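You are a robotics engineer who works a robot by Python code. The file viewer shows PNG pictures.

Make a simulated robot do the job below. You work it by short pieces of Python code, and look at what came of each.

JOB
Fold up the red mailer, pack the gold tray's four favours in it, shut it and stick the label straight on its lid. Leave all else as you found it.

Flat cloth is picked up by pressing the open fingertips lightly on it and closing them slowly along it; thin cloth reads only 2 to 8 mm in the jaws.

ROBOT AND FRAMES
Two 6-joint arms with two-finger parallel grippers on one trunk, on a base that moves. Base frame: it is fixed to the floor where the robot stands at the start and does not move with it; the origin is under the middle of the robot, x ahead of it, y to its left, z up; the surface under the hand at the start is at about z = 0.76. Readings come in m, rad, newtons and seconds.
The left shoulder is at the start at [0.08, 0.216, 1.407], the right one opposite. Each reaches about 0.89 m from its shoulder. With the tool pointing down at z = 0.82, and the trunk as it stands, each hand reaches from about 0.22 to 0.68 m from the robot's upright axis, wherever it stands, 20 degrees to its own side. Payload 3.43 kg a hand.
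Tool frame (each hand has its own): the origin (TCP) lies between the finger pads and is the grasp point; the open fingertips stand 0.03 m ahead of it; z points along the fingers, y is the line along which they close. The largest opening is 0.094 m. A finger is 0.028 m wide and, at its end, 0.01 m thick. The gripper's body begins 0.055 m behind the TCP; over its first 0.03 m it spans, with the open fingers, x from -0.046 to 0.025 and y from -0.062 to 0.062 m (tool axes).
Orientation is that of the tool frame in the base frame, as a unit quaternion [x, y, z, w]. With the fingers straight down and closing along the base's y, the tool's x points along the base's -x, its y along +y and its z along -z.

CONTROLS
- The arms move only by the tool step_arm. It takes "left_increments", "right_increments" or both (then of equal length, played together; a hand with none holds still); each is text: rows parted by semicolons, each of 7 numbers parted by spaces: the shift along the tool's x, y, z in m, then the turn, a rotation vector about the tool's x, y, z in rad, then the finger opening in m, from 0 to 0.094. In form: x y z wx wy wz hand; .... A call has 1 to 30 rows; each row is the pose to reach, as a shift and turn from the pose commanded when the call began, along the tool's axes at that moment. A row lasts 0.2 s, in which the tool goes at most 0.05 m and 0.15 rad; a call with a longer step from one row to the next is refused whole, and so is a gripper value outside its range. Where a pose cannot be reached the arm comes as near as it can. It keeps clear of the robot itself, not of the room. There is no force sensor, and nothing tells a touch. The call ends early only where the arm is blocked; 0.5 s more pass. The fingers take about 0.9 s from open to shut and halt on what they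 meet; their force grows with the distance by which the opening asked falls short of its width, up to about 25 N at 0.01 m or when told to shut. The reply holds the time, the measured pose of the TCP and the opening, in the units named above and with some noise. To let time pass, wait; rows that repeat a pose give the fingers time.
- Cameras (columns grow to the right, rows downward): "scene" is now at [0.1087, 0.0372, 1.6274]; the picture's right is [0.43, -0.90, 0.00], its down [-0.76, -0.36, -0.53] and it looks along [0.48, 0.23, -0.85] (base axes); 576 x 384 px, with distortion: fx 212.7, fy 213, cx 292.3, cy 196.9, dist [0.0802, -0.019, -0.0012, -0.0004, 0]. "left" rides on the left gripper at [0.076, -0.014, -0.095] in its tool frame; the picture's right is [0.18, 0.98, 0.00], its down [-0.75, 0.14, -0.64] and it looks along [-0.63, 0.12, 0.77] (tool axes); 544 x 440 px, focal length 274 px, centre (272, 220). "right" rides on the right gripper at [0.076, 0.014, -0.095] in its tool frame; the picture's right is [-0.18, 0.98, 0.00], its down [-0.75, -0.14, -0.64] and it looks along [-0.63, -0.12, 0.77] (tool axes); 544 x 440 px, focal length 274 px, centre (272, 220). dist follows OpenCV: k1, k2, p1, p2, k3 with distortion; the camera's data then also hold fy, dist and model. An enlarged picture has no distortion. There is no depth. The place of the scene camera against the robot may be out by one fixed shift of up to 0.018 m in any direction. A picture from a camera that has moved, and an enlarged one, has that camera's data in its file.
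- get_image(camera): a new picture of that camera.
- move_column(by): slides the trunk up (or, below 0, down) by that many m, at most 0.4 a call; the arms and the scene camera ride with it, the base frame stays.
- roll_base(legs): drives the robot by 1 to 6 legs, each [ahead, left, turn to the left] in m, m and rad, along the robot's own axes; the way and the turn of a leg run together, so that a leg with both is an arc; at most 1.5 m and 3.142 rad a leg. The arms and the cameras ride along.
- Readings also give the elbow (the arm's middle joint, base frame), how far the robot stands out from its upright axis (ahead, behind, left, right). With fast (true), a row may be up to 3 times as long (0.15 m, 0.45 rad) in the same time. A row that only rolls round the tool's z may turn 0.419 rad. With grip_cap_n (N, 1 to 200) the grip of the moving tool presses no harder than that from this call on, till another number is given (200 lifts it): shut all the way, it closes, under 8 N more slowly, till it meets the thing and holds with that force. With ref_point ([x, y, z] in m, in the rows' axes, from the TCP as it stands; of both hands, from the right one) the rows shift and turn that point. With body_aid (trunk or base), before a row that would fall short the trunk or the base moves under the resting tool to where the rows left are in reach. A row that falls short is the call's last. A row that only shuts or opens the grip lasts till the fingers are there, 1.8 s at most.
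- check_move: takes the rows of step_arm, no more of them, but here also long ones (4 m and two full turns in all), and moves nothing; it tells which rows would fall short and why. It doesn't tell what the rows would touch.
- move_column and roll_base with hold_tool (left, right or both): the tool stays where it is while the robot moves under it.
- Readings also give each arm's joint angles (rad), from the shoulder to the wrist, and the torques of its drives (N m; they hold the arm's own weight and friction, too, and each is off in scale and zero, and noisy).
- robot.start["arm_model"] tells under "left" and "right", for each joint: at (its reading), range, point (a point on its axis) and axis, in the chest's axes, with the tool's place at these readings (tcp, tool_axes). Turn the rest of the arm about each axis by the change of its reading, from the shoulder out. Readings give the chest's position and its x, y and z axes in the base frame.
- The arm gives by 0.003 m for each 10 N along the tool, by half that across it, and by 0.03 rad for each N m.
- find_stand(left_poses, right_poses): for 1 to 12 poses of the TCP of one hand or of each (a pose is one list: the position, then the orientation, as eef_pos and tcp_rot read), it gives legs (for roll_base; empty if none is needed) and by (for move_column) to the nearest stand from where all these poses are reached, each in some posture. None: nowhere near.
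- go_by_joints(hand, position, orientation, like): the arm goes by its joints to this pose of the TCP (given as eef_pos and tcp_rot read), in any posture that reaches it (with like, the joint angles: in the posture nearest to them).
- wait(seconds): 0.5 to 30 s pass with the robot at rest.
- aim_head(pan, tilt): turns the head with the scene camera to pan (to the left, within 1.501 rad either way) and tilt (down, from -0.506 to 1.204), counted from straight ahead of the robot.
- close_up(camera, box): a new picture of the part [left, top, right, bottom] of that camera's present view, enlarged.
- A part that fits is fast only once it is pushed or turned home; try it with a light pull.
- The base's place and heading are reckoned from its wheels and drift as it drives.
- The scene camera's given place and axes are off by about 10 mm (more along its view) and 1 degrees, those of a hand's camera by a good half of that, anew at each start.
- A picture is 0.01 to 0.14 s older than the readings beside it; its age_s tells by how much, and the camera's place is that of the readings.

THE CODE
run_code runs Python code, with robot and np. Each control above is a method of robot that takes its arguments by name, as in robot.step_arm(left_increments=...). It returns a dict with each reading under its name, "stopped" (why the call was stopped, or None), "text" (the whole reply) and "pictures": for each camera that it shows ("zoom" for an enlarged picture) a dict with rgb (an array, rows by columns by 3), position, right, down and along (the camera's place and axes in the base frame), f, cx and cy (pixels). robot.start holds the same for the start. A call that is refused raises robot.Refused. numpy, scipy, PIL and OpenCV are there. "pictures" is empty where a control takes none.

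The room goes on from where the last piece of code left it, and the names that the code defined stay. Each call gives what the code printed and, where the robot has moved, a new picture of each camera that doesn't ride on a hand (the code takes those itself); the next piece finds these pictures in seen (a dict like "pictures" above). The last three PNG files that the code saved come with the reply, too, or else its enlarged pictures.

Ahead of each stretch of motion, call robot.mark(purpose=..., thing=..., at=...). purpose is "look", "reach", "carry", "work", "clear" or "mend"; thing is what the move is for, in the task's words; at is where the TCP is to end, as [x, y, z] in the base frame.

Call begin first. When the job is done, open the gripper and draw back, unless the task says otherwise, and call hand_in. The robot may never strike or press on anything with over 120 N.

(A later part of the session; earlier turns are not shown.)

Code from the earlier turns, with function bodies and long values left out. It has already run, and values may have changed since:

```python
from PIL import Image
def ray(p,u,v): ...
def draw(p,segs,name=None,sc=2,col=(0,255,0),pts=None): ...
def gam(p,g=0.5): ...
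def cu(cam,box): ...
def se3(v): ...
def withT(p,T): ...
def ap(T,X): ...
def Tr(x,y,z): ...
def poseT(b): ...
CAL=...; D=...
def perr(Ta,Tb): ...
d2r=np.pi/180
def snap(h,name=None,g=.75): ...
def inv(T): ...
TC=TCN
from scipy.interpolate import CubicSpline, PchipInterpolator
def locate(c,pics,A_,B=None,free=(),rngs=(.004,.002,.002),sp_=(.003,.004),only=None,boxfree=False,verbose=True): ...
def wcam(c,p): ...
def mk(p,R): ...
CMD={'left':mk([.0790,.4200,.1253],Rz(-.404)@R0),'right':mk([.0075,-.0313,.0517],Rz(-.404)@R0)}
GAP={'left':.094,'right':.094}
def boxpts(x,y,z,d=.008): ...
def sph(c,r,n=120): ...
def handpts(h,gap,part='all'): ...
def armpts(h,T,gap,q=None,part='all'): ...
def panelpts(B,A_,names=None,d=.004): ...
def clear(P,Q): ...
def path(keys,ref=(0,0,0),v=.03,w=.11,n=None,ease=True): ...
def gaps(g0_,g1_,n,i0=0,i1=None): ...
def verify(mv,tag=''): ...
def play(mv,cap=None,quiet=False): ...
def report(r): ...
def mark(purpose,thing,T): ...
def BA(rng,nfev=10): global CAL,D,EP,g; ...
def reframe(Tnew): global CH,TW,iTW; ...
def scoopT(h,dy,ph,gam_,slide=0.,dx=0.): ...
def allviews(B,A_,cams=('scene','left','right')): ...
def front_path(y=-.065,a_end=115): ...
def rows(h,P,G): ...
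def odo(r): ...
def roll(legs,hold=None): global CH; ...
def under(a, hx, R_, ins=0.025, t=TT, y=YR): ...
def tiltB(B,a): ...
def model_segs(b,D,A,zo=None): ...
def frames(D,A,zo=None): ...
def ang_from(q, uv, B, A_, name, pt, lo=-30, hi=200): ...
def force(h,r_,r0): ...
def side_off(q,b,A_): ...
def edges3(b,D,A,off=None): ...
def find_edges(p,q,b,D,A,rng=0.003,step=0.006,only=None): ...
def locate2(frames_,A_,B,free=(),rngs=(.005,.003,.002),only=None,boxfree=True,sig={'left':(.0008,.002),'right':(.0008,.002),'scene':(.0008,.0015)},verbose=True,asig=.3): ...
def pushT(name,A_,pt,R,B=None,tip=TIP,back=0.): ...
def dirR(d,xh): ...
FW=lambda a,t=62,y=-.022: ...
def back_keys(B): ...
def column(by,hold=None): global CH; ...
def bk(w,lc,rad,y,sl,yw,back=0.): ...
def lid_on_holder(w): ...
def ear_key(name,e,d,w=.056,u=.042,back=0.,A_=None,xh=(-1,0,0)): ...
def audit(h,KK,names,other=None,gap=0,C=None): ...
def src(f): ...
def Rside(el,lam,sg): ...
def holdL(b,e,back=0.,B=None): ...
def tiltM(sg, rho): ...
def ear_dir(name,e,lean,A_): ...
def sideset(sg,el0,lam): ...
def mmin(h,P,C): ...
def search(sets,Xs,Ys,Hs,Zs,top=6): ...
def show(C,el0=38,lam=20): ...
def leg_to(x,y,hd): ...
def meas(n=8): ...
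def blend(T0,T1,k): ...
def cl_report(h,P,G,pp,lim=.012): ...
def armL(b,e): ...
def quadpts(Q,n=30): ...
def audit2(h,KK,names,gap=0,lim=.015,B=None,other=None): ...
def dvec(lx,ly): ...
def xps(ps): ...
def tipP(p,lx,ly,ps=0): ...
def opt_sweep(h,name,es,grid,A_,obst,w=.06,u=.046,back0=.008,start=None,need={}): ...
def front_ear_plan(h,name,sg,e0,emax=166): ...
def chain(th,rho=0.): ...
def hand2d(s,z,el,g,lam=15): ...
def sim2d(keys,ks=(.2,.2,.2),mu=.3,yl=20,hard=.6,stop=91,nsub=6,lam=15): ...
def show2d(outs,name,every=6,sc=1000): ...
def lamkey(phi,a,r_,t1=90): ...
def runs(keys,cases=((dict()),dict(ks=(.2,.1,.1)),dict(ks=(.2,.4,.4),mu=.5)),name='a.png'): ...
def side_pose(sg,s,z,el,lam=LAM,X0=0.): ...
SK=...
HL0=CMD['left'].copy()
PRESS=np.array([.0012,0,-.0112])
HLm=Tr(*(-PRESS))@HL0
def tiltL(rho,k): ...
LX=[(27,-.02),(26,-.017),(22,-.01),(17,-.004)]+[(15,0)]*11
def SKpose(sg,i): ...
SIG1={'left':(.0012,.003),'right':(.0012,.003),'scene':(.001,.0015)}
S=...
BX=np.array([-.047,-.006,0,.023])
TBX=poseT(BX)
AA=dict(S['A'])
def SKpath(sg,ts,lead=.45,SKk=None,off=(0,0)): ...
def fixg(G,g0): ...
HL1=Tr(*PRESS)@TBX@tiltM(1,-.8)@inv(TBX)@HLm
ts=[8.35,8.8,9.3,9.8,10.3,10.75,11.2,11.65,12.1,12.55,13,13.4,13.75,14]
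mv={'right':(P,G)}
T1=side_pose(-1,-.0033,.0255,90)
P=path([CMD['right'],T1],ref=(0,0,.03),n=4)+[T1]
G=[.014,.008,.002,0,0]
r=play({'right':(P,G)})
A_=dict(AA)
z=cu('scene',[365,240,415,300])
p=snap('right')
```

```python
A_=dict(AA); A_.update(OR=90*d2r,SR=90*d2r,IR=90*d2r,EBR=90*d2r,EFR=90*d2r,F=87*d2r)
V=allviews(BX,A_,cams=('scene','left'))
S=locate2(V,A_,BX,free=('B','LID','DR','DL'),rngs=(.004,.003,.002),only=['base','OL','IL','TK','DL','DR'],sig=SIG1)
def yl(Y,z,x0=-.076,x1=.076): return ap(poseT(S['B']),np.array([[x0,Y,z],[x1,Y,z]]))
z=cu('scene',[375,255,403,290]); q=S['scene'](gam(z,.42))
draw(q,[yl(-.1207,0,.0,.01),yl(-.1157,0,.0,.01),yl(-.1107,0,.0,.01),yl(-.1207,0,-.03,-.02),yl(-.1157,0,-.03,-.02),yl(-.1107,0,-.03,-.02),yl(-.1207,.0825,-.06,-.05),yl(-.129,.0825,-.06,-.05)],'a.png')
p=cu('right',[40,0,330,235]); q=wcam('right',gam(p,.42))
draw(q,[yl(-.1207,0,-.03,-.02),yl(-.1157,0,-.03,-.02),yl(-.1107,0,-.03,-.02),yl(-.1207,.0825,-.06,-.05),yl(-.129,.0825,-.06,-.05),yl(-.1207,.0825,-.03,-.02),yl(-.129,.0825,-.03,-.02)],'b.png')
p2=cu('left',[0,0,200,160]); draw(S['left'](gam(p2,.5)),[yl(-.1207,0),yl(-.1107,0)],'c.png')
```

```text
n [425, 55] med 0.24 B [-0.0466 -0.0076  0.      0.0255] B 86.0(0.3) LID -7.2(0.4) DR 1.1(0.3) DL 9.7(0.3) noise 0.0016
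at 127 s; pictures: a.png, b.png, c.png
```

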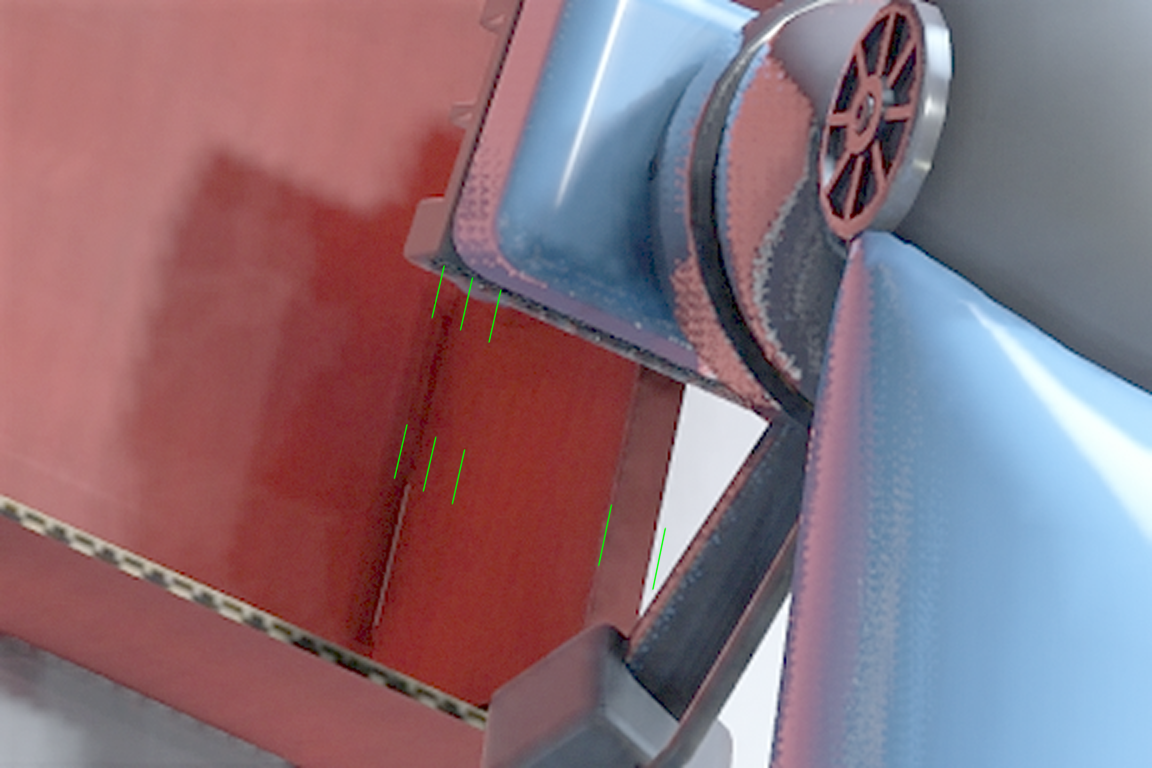

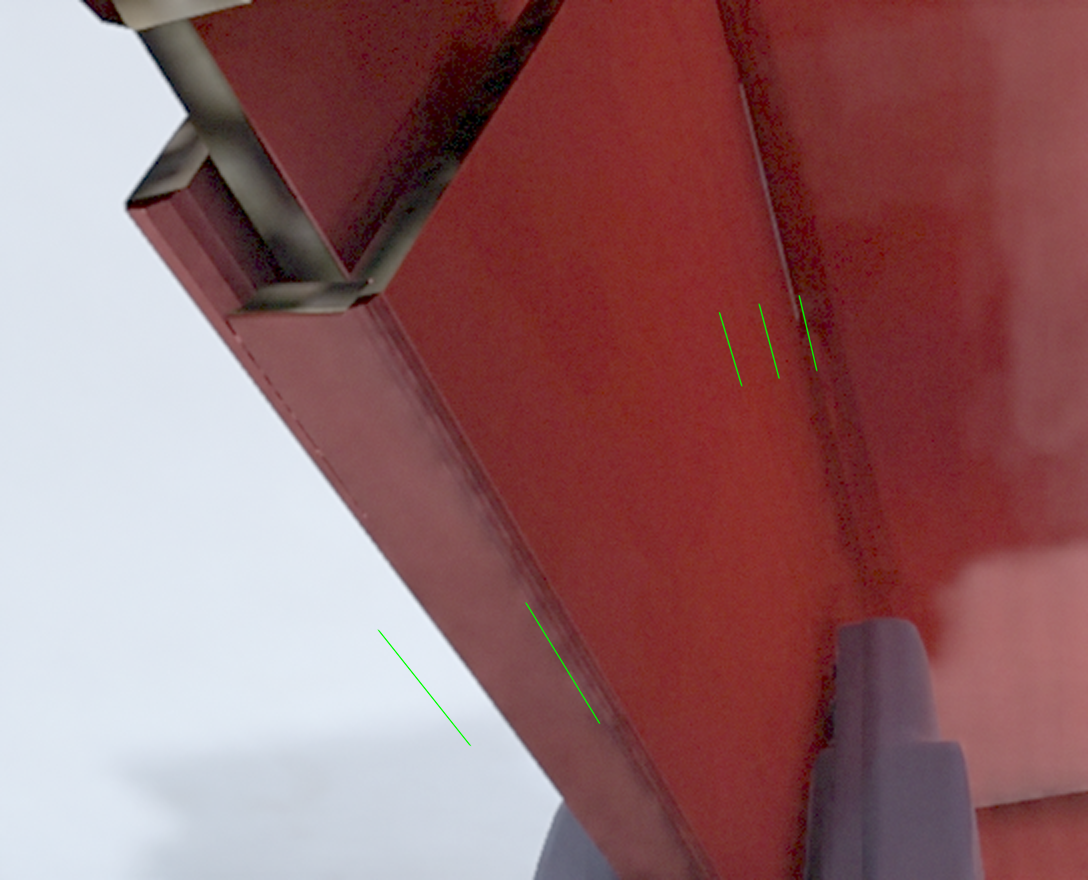

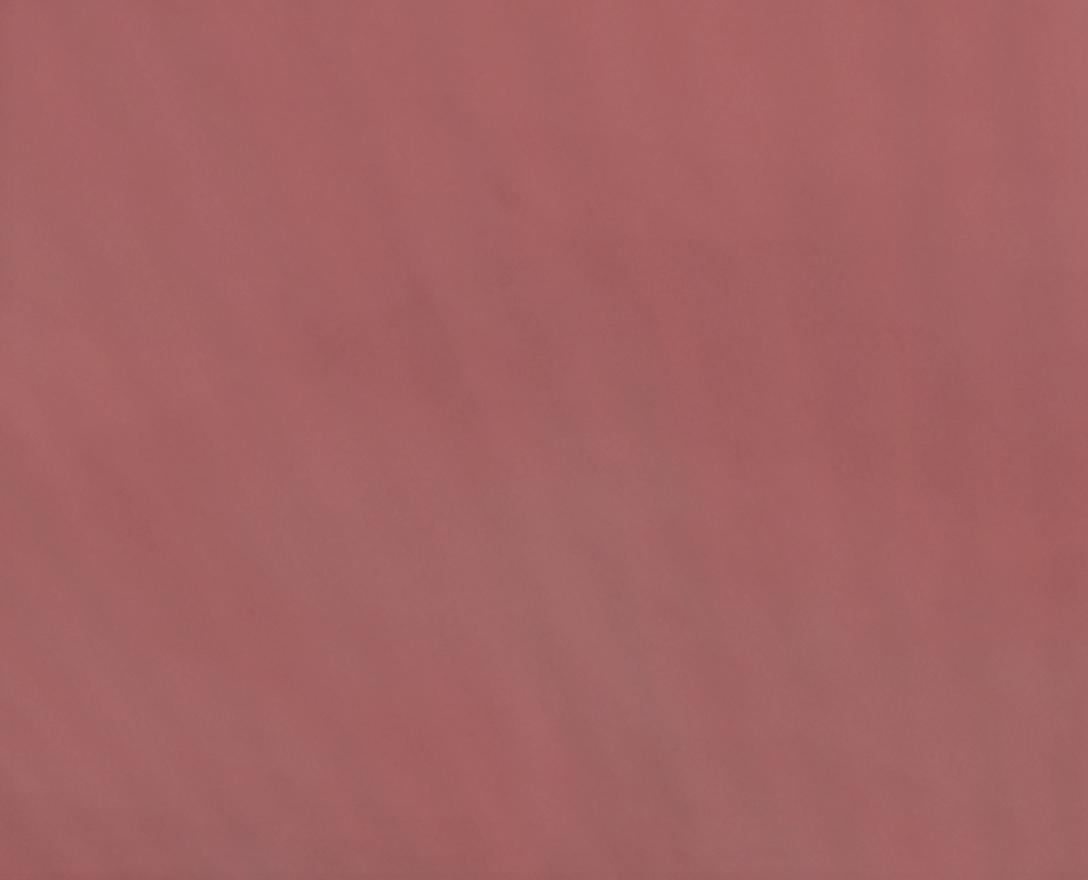

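```python
T2=side_pose(-1,-.0028,.0065,90)
P=[CMD['right']]+path([CMD['right'],T2],ref=(0,0,.03),n=4)+[T2]
G=[.024,.024,.024,.024,.024,0]
mark('work','right inner wall of the mailer, tabs pressed into their slots',T2)
r=play({'right':(P,G)})
print([l for l in r['text'].split('\n') if ':' not in l or 'click' in l.lower()])
z=cu('scene',[375,255,403,290]); q=S['scene'](gam(z,.42))
draw(q,[yl(-.1207,0,.0,.01),yl(-.1157,0,.0,.01),yl(-.1107,0,.0,.01),yl(-.1207,0,-.03,-.02),yl(-.1157,0,-.03,-.02),yl(-.1107,0,-.03,-.02),yl(-.1207,.0825,-.06,-.05),yl(-.129,.0825,-.06,-.05)],'a.png')
p=cu('right',[0,0,380,307]); q=wcam('right',gam(p,.42))
draw(q,[yl(-.1207,0,-.03,-.02),yl(-.1157,0,-.03,-.02),yl(-.1107,0,-.03,-.02),yl(-.1207,.0825,-.06,-.05),yl(-.129,.0825,-.06,-.05),yl(-.1207,.0825,-.03,-.02),yl(-.129,.0825,-.03,-.02)],'b.png')
```

```text
t 129.1 trunk [-0.745, 0.095]
  left cmd [-0.0212  0.1192  0.0206] err mm [-0.4  0.1 11.9] rot [-0.01   0.006  0.003] gap 0.0066 tq [-2.1, 4.83, 0.16, 1.06, 0.69, 0.75, -0.17]
  right cmd [-0.0384 -0.1307  0.0391] err mm [ 0.6 -1.3  1.5] rot [ 0.002 -0.003 -0.   ] gap 0.0129 tq [-1.56, 5.96, -0.02, 8.18, 1.4, 0.13, 0.15]
[]
at 129 s; pictures: scene, a.png, b.png
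```

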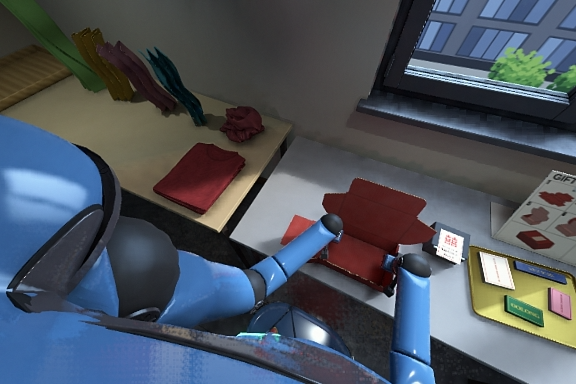

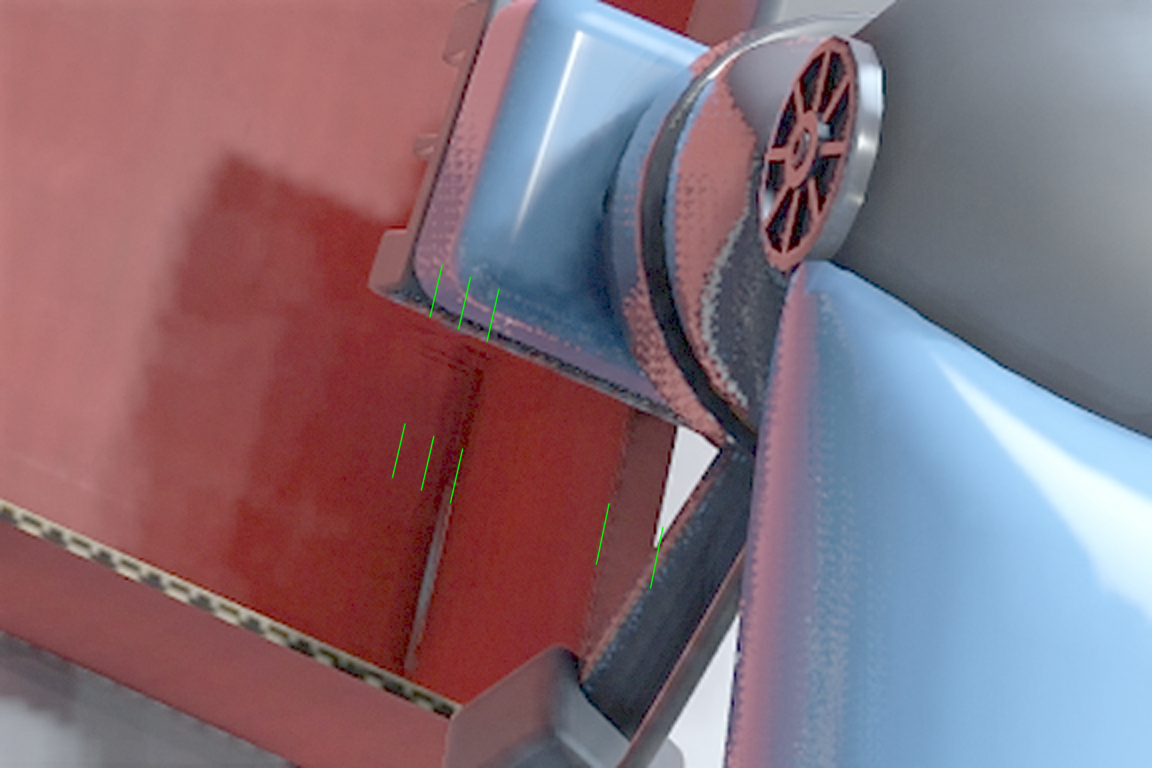

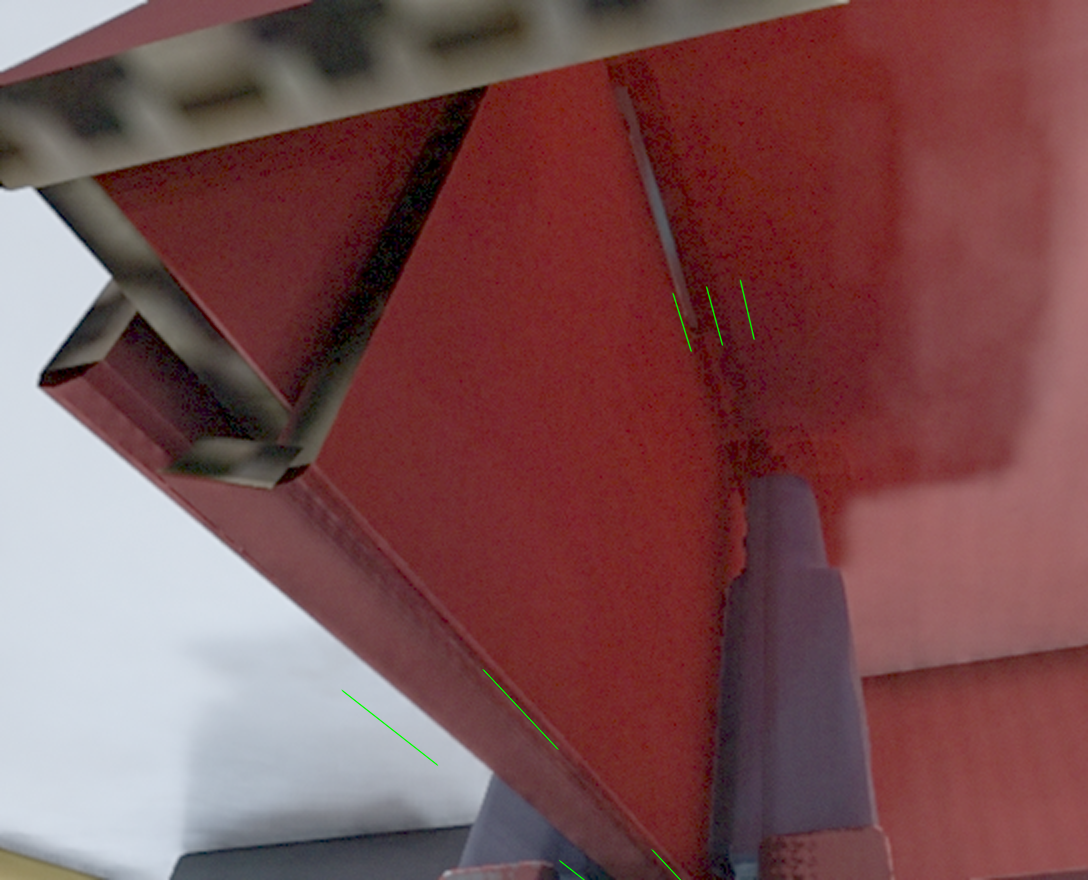

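```python
T3=side_pose(-1,-.0028,-.0025,90)
P=[blend(T2,T3,.4),blend(T2,T3,.8),T3]
mark('work','top of the right side wall, pressed down',T3)
r=play({'right':(P,[0]*3)})
print(r['text'])
MS=meas(); print(perr(CMD['right'],MS['right']), ap(inv(TBX),ap(MS['right'],[.014,0,.03])))
z=cu('scene',[375,255,403,290]); q=S['scene'](gam(z,.42))
draw(q,[yl(-.1207,0,-.03,-.02),yl(-.1207,.0825,-.06,-.05),yl(-.129,.0825,-.06,-.05)],'a.png')
p=cu('right',[0,0,380,307]); q=wcam('right',gam(p,.42))
draw(q,[yl(-.1207,0,-.03,-.02),yl(-.1207,.0825,-.06,-.05),yl(-.129,.0825,-.06,-.05),yl(-.1207,.0825,-.03,-.02),yl(-.129,.0825,-.03,-.02)],'b.png')
```

```text
t 129.9 trunk [-0.745, 0.095]
  left cmd [-0.0212  0.1192  0.0206] err mm [-0.4  0.1 11.9] rot [-0.012  0.006  0.003] gap 0.0066 tq [-1.94, 3.92, 0.12, 0.97, 0.61, 0.13, -0.16]
  right cmd [-0.0384 -0.1307  0.0301] err mm [ 0.6 -1.3 10.4] rot [-0.002 -0.002  0.001] gap 0.0129 tq [-1.69, 0.95, 0.31, 0.39, 1.53, -0.06, 0.03]
time_s: 129.9
left_eef_pos: [0.5056, 0.406, 0.7961]
left_tcp_rot: [-0.208, 0.97, 0.027, 0.12]
left_finger_gap: 0.0066
left_joint angles: [-0.41, 0.094, 0.0, 1.393, -0.106, -1.269, 0.44]
left_joint torques: [-1.94, 3.92, 0.12, 0.97, 0.61, 0.13, -0.16]
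left_elbow: [0.1513, 0.3839, 1.0559]
right_eef_pos: [0.5897, 0.1686, 0.8041]
right_tcp_rot: [-0.211, 0.969, 0.027, 0.129]
right_finger_gap: 0.0129
right_joint angles: [-0.086, -0.058, 0.0, 1.587, -0.023, -1.269, 0.075]
right_joint torques: [-1.69, 0.95, 0.31, 0.39, 1.53, -0.06, 0.03]
right_elbow: [0.2661, -0.0046, 1.0501]
right joints allow a turn about the tool's z of: [2.793, -2.967]
trunk travel left (down, up): [-0.745, 0.095]
robot x, y, heading: [0.092, 0.1504, 0.411]
stands out: [0.509, 0.346, 0.333, 0.366]
chest position: [0.0888, 0.1546, 1.4128]
chest axes: [[0.9164, 0.4003, 0.0035], [-0.4003, 0.9164, -0.0003], [-0.0033, -0.0012, 1.0]]
head pan, tilt: [0.442, 1.009]
[ 0.0018 -0.0007  0.0103 -0.0007 -0.0029  0.0007] [ 0.0019 -0.1256  0.0078]
at 130 s; pictures: scene, a.png, b.png
```

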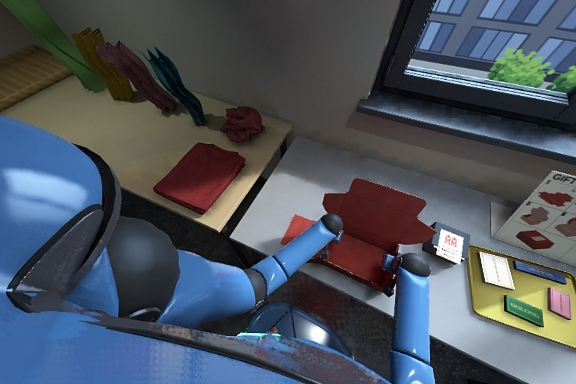

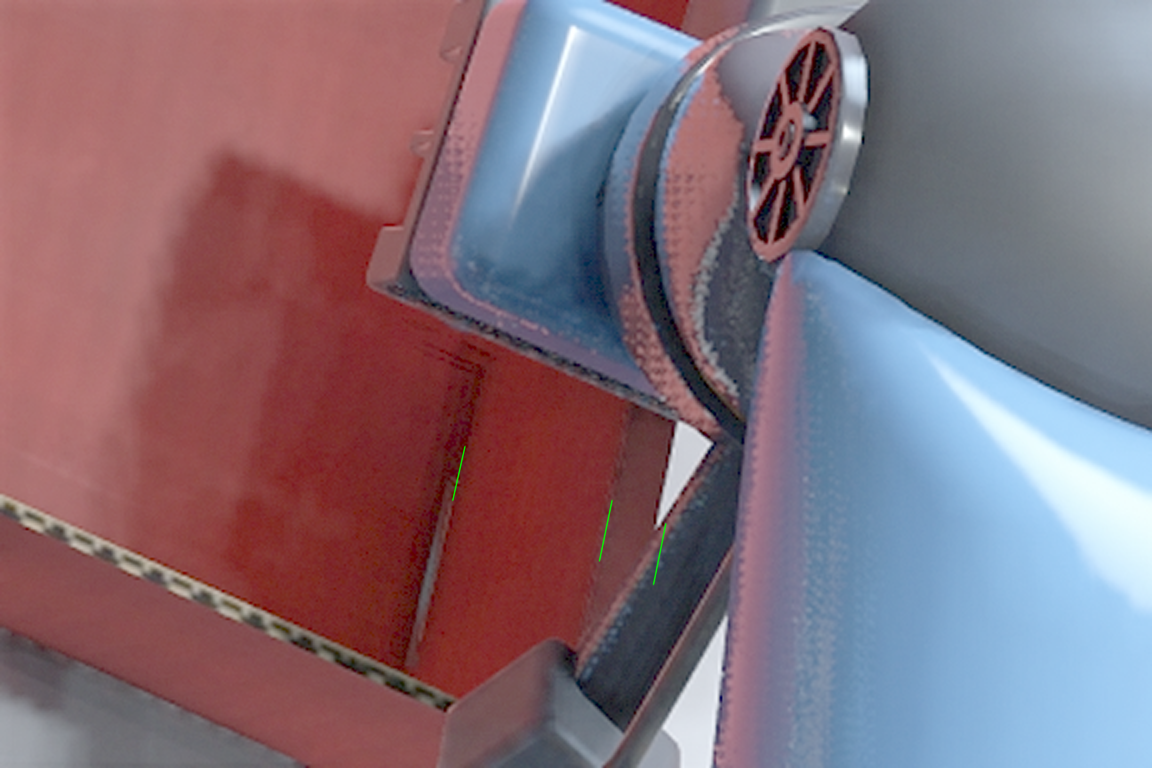

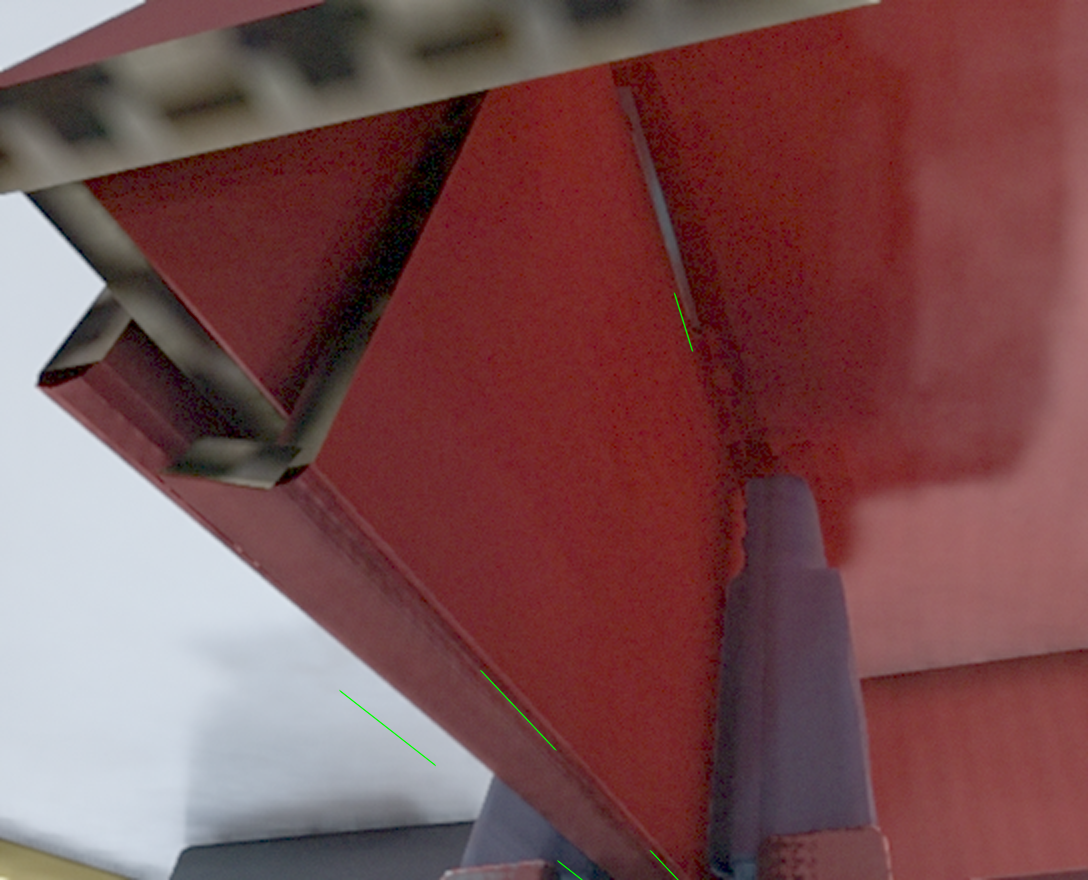

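```python
p=cu('right',[200,15,290,125]); im1=gam(p,.4)['rgb']
p2=cu('right',[0,50,150,190]); im2=gam(p2,.45)['rgb']
z=cu('scene',[380,240,412,275]); im3=gam(z,.42)['rgb']
for n,im in zip('abc',(im1,im2,im3)): Image.fromarray(im).resize((im.shape[1]*2,im.shape[0]*2),Image.BICUBIC).save(n+'.png')
```

```text
at 130 s; pictures: a.png, b.png, c.png
```

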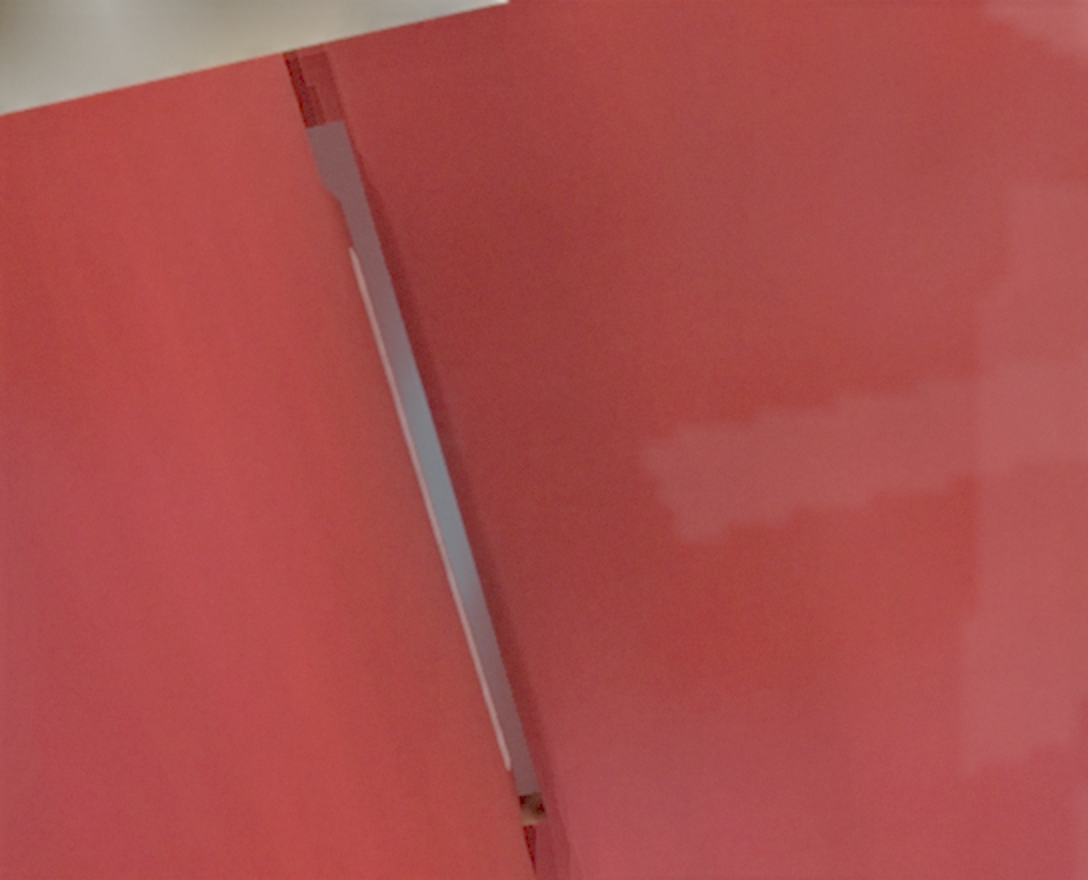

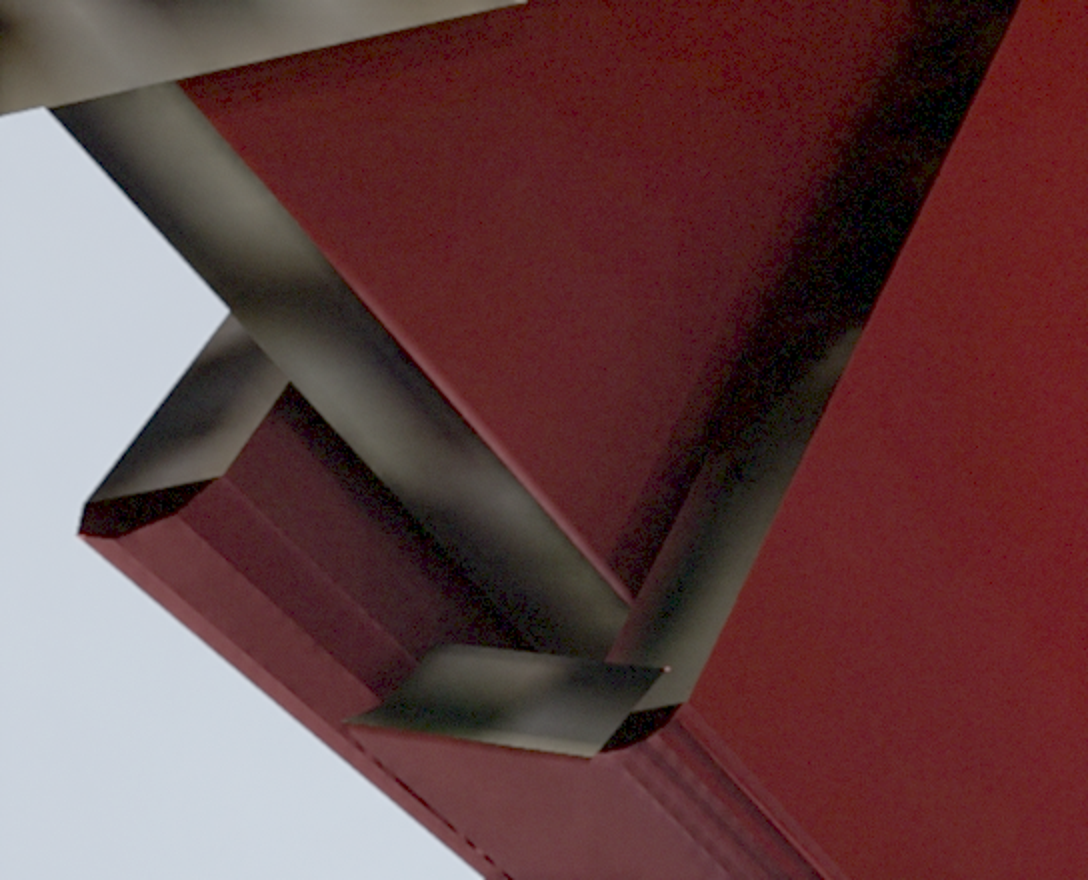

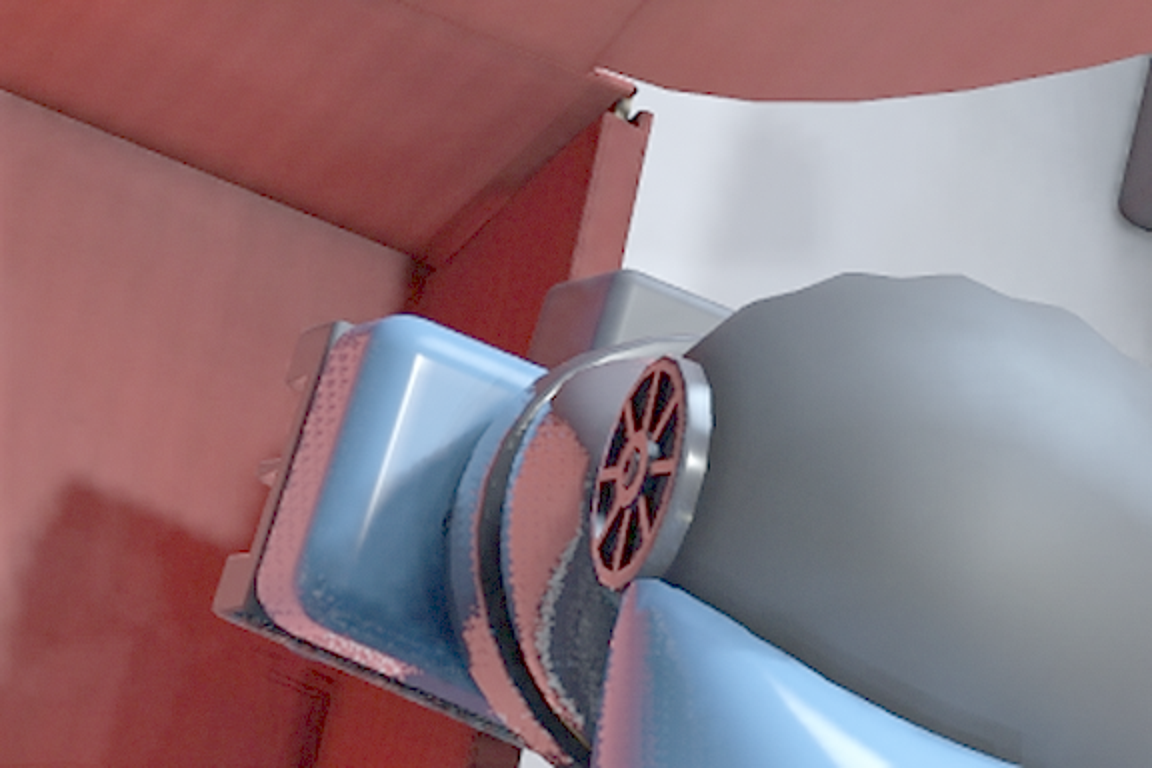

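```python
q=wcam('right',p2); iB=inv(poseT(S['B']))
def hitX(q,u,v,X,iB=iB):
    o=ap(iB,q['position']); d=iB[:3,:3]@ray(q,u,v); return o+d*(X-o[0])/d[0]
for X in (-.0786,-.081):
    C4=np.array([hitX(q,u/2,v/2,X) for u,v in [(435,645),(667,668),(597,757),(345,720)]]); print(C4)
    v=(C4[1]+C4[2]-C4[0]-C4[3])/2; n_=(C4[2]+C4[3]-C4[0]-C4[1])/2; print('len',np.linalg.norm(v),'tilt',np.degrees(np.arctan2(v[2],v[1])),'thick',np.linalg.norm(n_),np.degrees(np.arctan2(n_[2],n_[1])))
print([hitX(q,u/2,v/2,-.083) for u,v in [(90,503),(218,478),(230,315),(290,382)]])
q=wcam('right',p)
for Y in (-.1205,):
    for u,v in [(307,127),(325,190),(345,205),(352,248),(508,768),(522,797),(535,870)]:
        o=ap(iB,q['position']); d=iB[:3,:3]@ray(q,u/2,v/2); print((u,v),o+d*(0-o[2])/d[2])
print(o)
for u,v in [(343,122),(540,793)]:
    d=iB[:3,:3]@ray(q,u/2,v/2); print('slot',o+d*(0-o[2])/d[2])
```

```text
[[-0.0786 -0.1209  0.0845]
 [-0.0786 -0.1165  0.086 ]
 [-0.0786 -0.117   0.0877]
 [-0.0786 -0.1218  0.0859]]
len 0.0048503032940588695 tilt 20.400507960547984 thick 0.0016971868120643572 114.88149007307436
[[-0.081  -0.1173  0.088 ]
 [-0.081  -0.1137  0.0893]
 [-0.081  -0.1141  0.0907]
 [-0.081  -0.1181  0.0892]]
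len 0.004042871841786211 tilt 20.400507960548065 thick 0.0014146556115677538 114.88149007307415
[array([-0.083 , -0.1209,  0.0868]), array([-0.083 , -0.1191,  0.0868]), array([-0.083 , -0.1209,  0.0827]), array([-0.083 , -0.119 ,  0.0848])]
(307, 127) [-0.0565 -0.12    0.    ]
(325, 190) [-0.0541 -0.1201  0.    ]
(345, 205) [-0.0534 -0.1194  0.    ]
(352, 248) [-0.0517 -0.1197  0.    ]
(508, 768) [-0.0257 -0.1198  0.    ]
(522, 797) [-0.0239 -0.1195  0.    ]
(535, 870) [-0.0193 -0.12    0.    ]
[-0.093  -0.0997  0.1057]
slot [-0.0564 -0.1185  0.    ]
slot [-0.0239 -0.1185  0.    ]
at 130 s; pictures: none, as the robot has not moved
```

```python
T4=side_pose(-1,-.0028,-.005,90)
mark('work','top of the right side wall, pressed down',T4)
r=play({'right':([T3,blend(T3,T4,.5),T4,T4],[0]*4)},cap=10)
print([l for l in r['text'].split('\n') if ':' not in l or 'click' in l.lower()])
MS=meas(); print(perr(CMD['right'],MS['right']), ap(inv(TBX),ap(MS['right'],[.014,0,.03])))
p=cu('right',[190,15,290,135]); im1=gam(p,.4)['rgb']
p2=cu('right',[0,50,170,210]); im2=gam(p2,.45)['rgb']
for n,im in zip('ab',(im1,im2)): Image.fromarray(im).resize((im.shape[1]*2,im.shape[0]*2),Image.BICUBIC).save(n+'.png')
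```

```text
t 130.8 trunk [-0.745, 0.095]
  left cmd [-0.0212  0.1192  0.0206] err mm [-0.4  0.1 11.9] rot [-0.012  0.006  0.003] gap 0.0066 tq [-1.68, 4.09, 0.32, 0.68, 0.54, 0.38, -0.15]
  right cmd [-0.0384 -0.1307  0.0276] err mm [ 1.6 -3.9  6.2] rot [-0.004 -0.002 -0.001] gap 0.0138 tq [-2.14, 2.95, 0.33, 2.29, 1.25, -0.12, 0.08]
[]
[ 0.001  -0.0015  0.0074 -0.0029 -0.0026  0.001 ] [ 0.0011 -0.1265  0.0024]
at 131 s; pictures: scene, a.png, b.png
```

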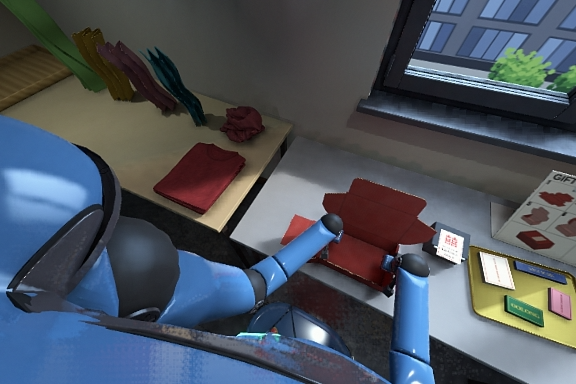

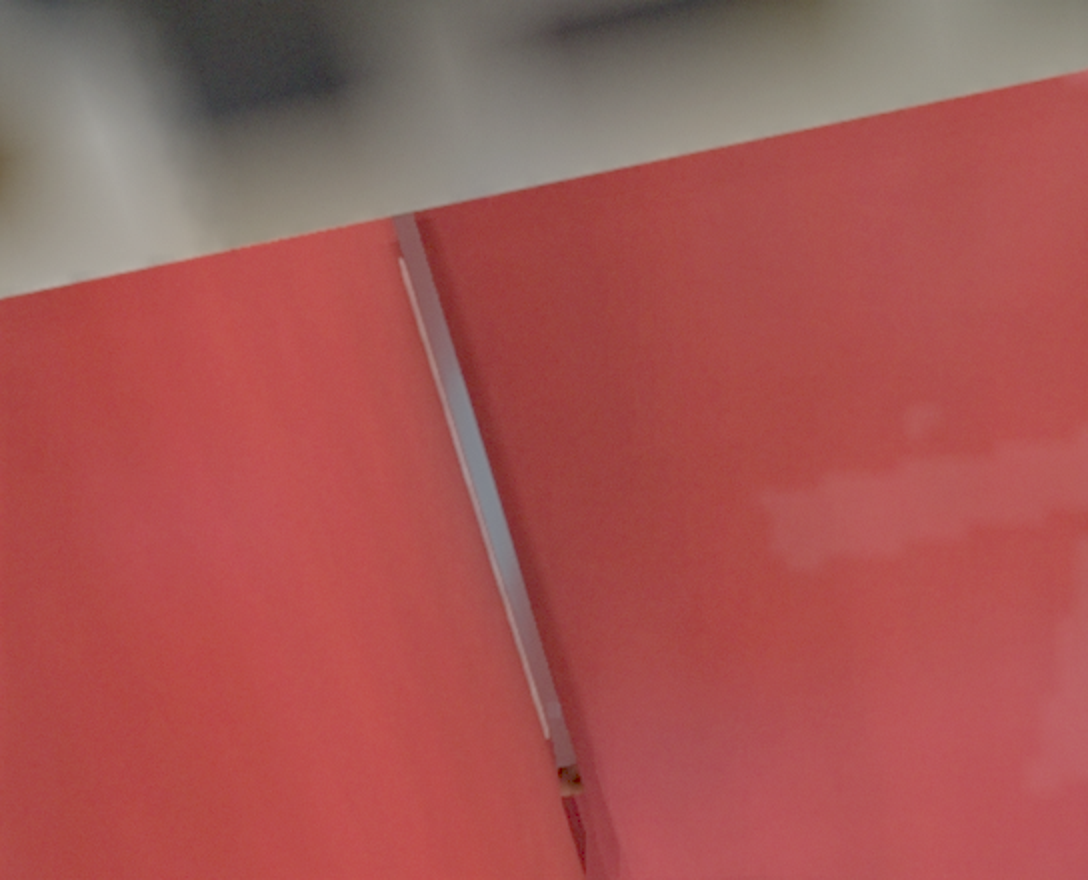

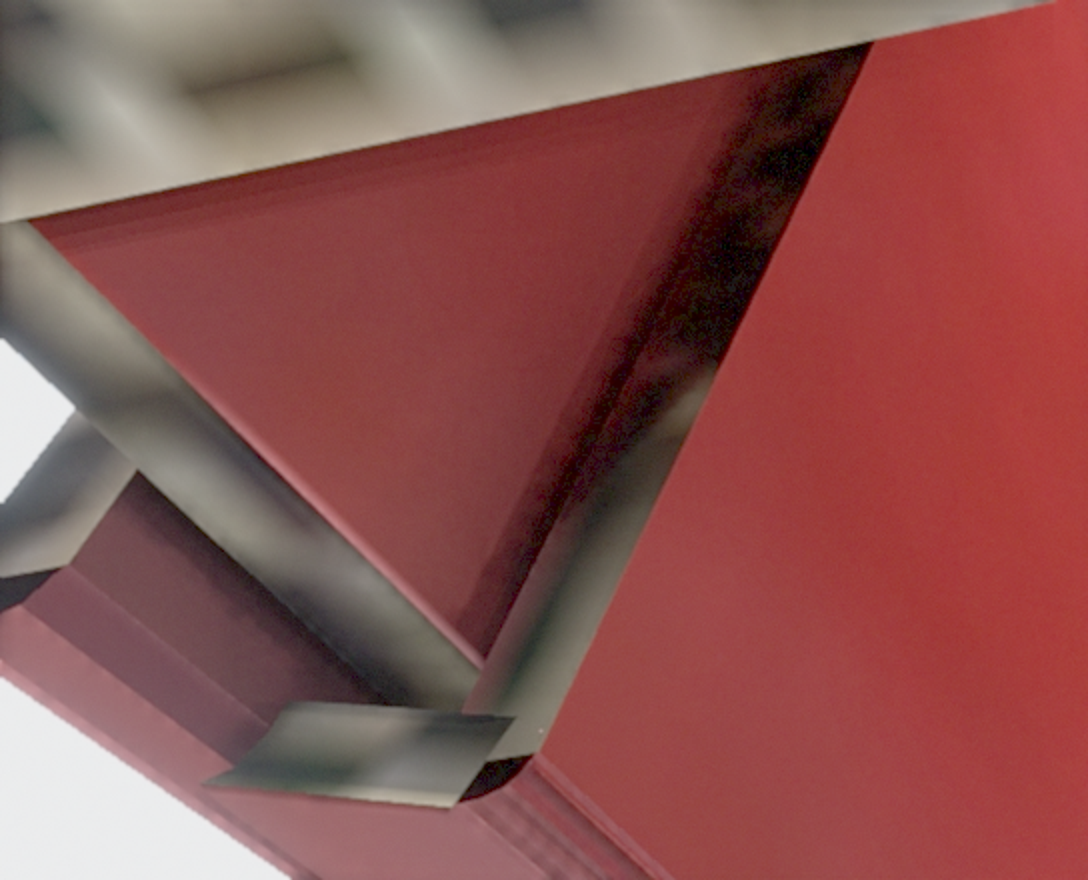

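```python
def striptilt(p2,pts,X=-.0786):
    q=wcam('right',p2); C4=np.array([hitX(q,u/2,v/2,X) for u,v in pts]); v=(C4[1]+C4[2]-C4[0]-C4[3])/2
    return np.degrees(np.arctan2(v[2],v[1])),np.linalg.norm(v),C4.mean(0)
print(striptilt(p2,[(292,702),(516,717),(452,808),(205,787)]))
pr_=snap('right'); qt=withT(pr_,TC['right']@se3(CAL['right']))
for u,v in [(62,680),(853,600)]:
    d=ray(qt,u/2,v/2); o=qt['position']; print('rail',o+d*(.025-o[0])/d[0])
K=[CMD['right'],side_pose(-1,-.0028,.001,90,19,.002),side_pose(-1,-.0028,.005,90,24,.005),side_pose(-1,-.0028,.001,90,26,.006),side_pose(-1,-.0028,-.007,90,26,.007)]
P=path(K,ref=(0,0,.03),n=7)
A_['F']=87*d2r
audit2('right',[(side_pose(-1,-.0028,.007,90,25,.006),A_)],['F'],gap=.013)
mark('work','top of the right side wall, pressed down',P[-1])
r=play({'right':(P,[0]*len(P))},cap=10)
print([l for l in r['text'].split('\n') if ':' not in l or 'click' in l.lower()])
MS=meas(); print(perr(CMD['right'],MS['right']), ap(inv(TBX),ap(MS['right'],[.014,0,.03])))
p=cu('right',[0,0,380,307]); draw(wcam('right',gam(p,.42)),[],'a.png')
z=cu('scene',[375,240,415,295]); draw(S['scene'](gam(z,.42)),[],'b.png')
```

```text
(np.float64(15.71766333377169), np.float64(0.005033694384522525), array([-0.0786, -0.1209,  0.0829]))
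rail [ 0.025  -0.0457 -0.0566]
rail [ 0.025   0.0469 -0.0567]
0 m0.92 [ 0.019 -0.125  0.013] body {'F': 0.017} fing {} z0.007 
t 132.5 trunk [-0.745, 0.095]
  left cmd [-0.0212  0.1192  0.0206] err mm [-0.8 -0.9 11.6] rot [-0.009  0.006 -0.005] gap 0.0066 tq [-1.26, 3.11, 0.02, 0.87, 0.56, -0.1, -0.04]
  right cmd [-0.0377 -0.1307  0.0261] err mm [ 1.3 -2.7 12.2] rot [-0.001  0.029 -0.005] gap 0.0139 tq [-3.28, -3.01, 0.12, -4.98, 2.09, -0.2, 0.01]
[]
[ 0.0016 -0.0009  0.0133 -0.001   0.0299 -0.0056] [ 0.0076 -0.1258  0.0063]
at 133 s; pictures: scene, a.png, b.png
```

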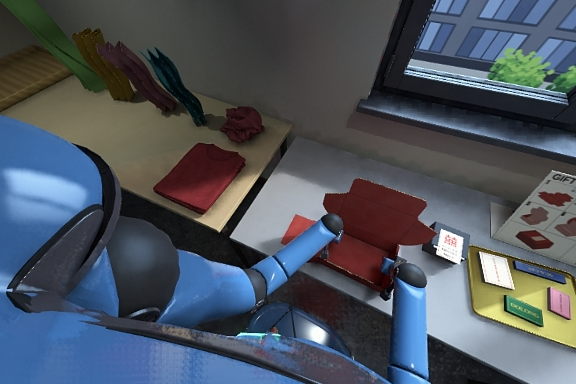

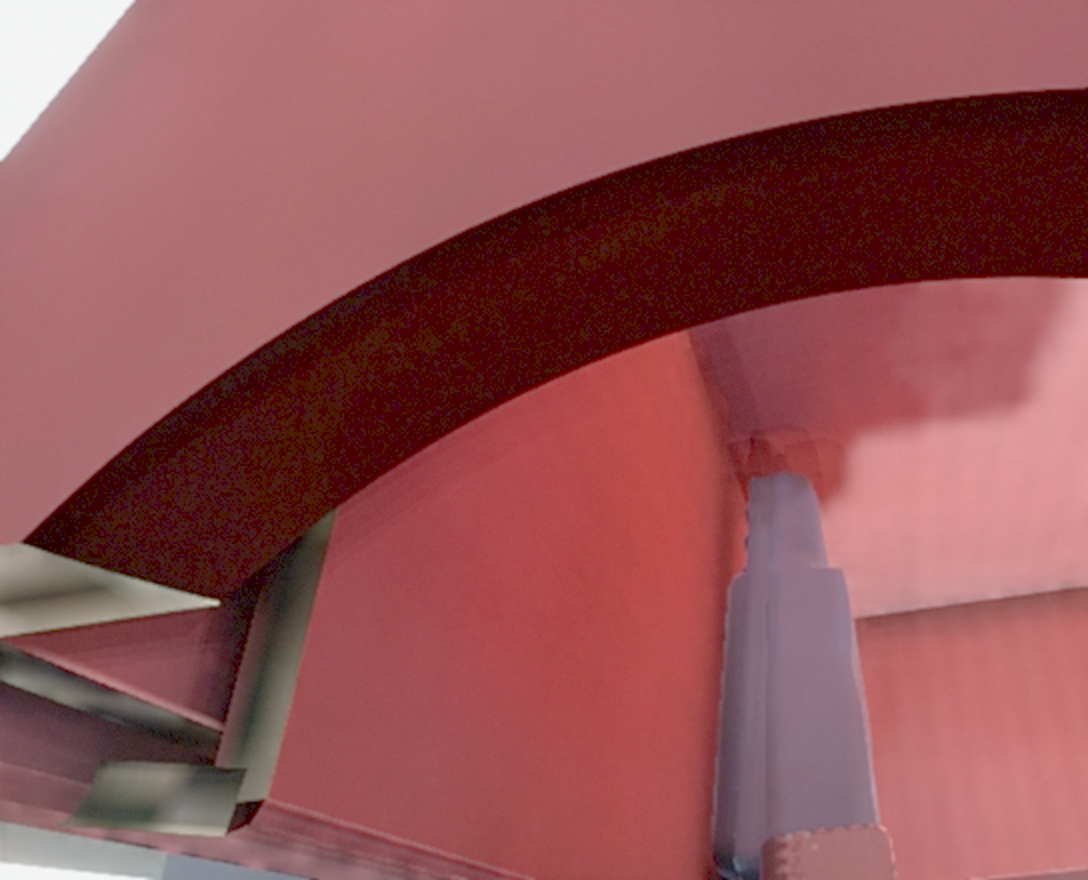

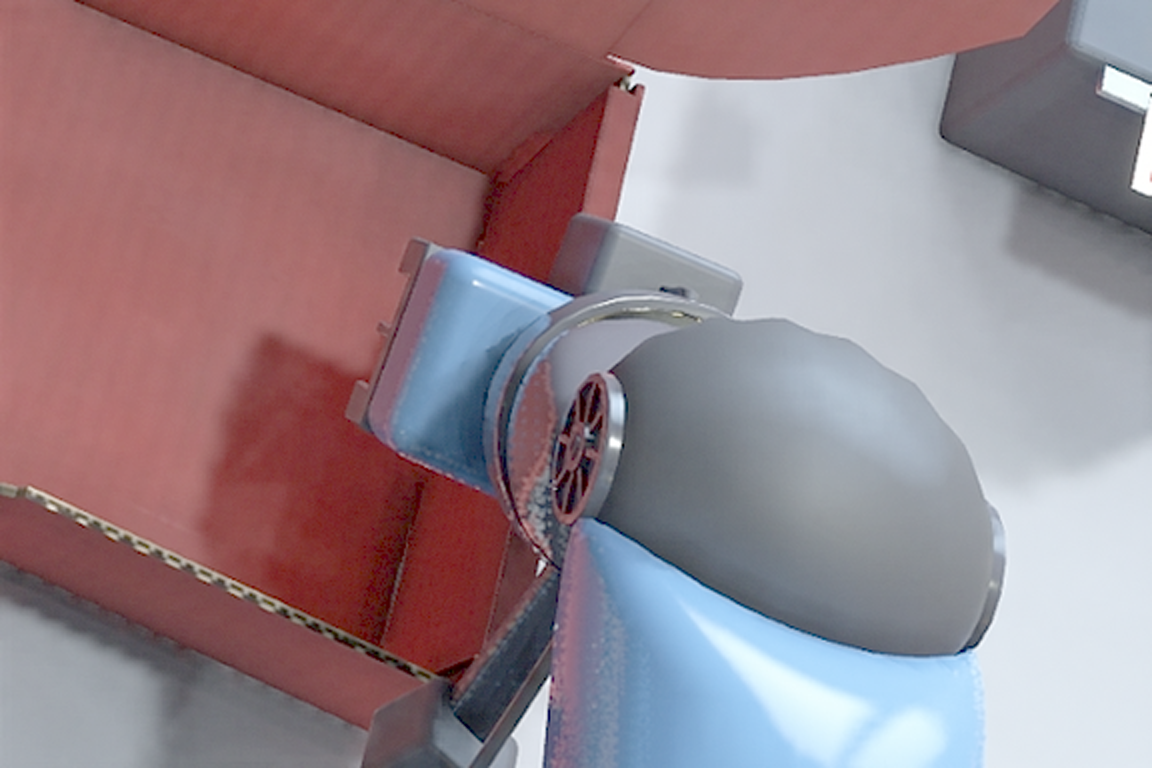

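```python
p2=cu('right',[0,200,140,313]); draw(wcam('right',gam(p2,.45)),[],'a.png')
print(striptilt(p,[(105,763),(245,769),(226,835),(68,825)]))
print(ap(iB,wcam('right',p)['position']), iB[:3,:3]@wcam('right',p)['along'])
z=cu('scene',[385,240,405,256]); draw(S['scene'](gam(z,.5)),[],'b.png')
```

```text
(np.float64(9.273160747711865), np.float64(0.006124067912703314), array([-0.0786, -0.1242,  0.0799]))
[-0.1015 -0.0993  0.088 ] [ 0.8936 -0.1189 -0.4328]
at 133 s; pictures: a.png, b.png
```

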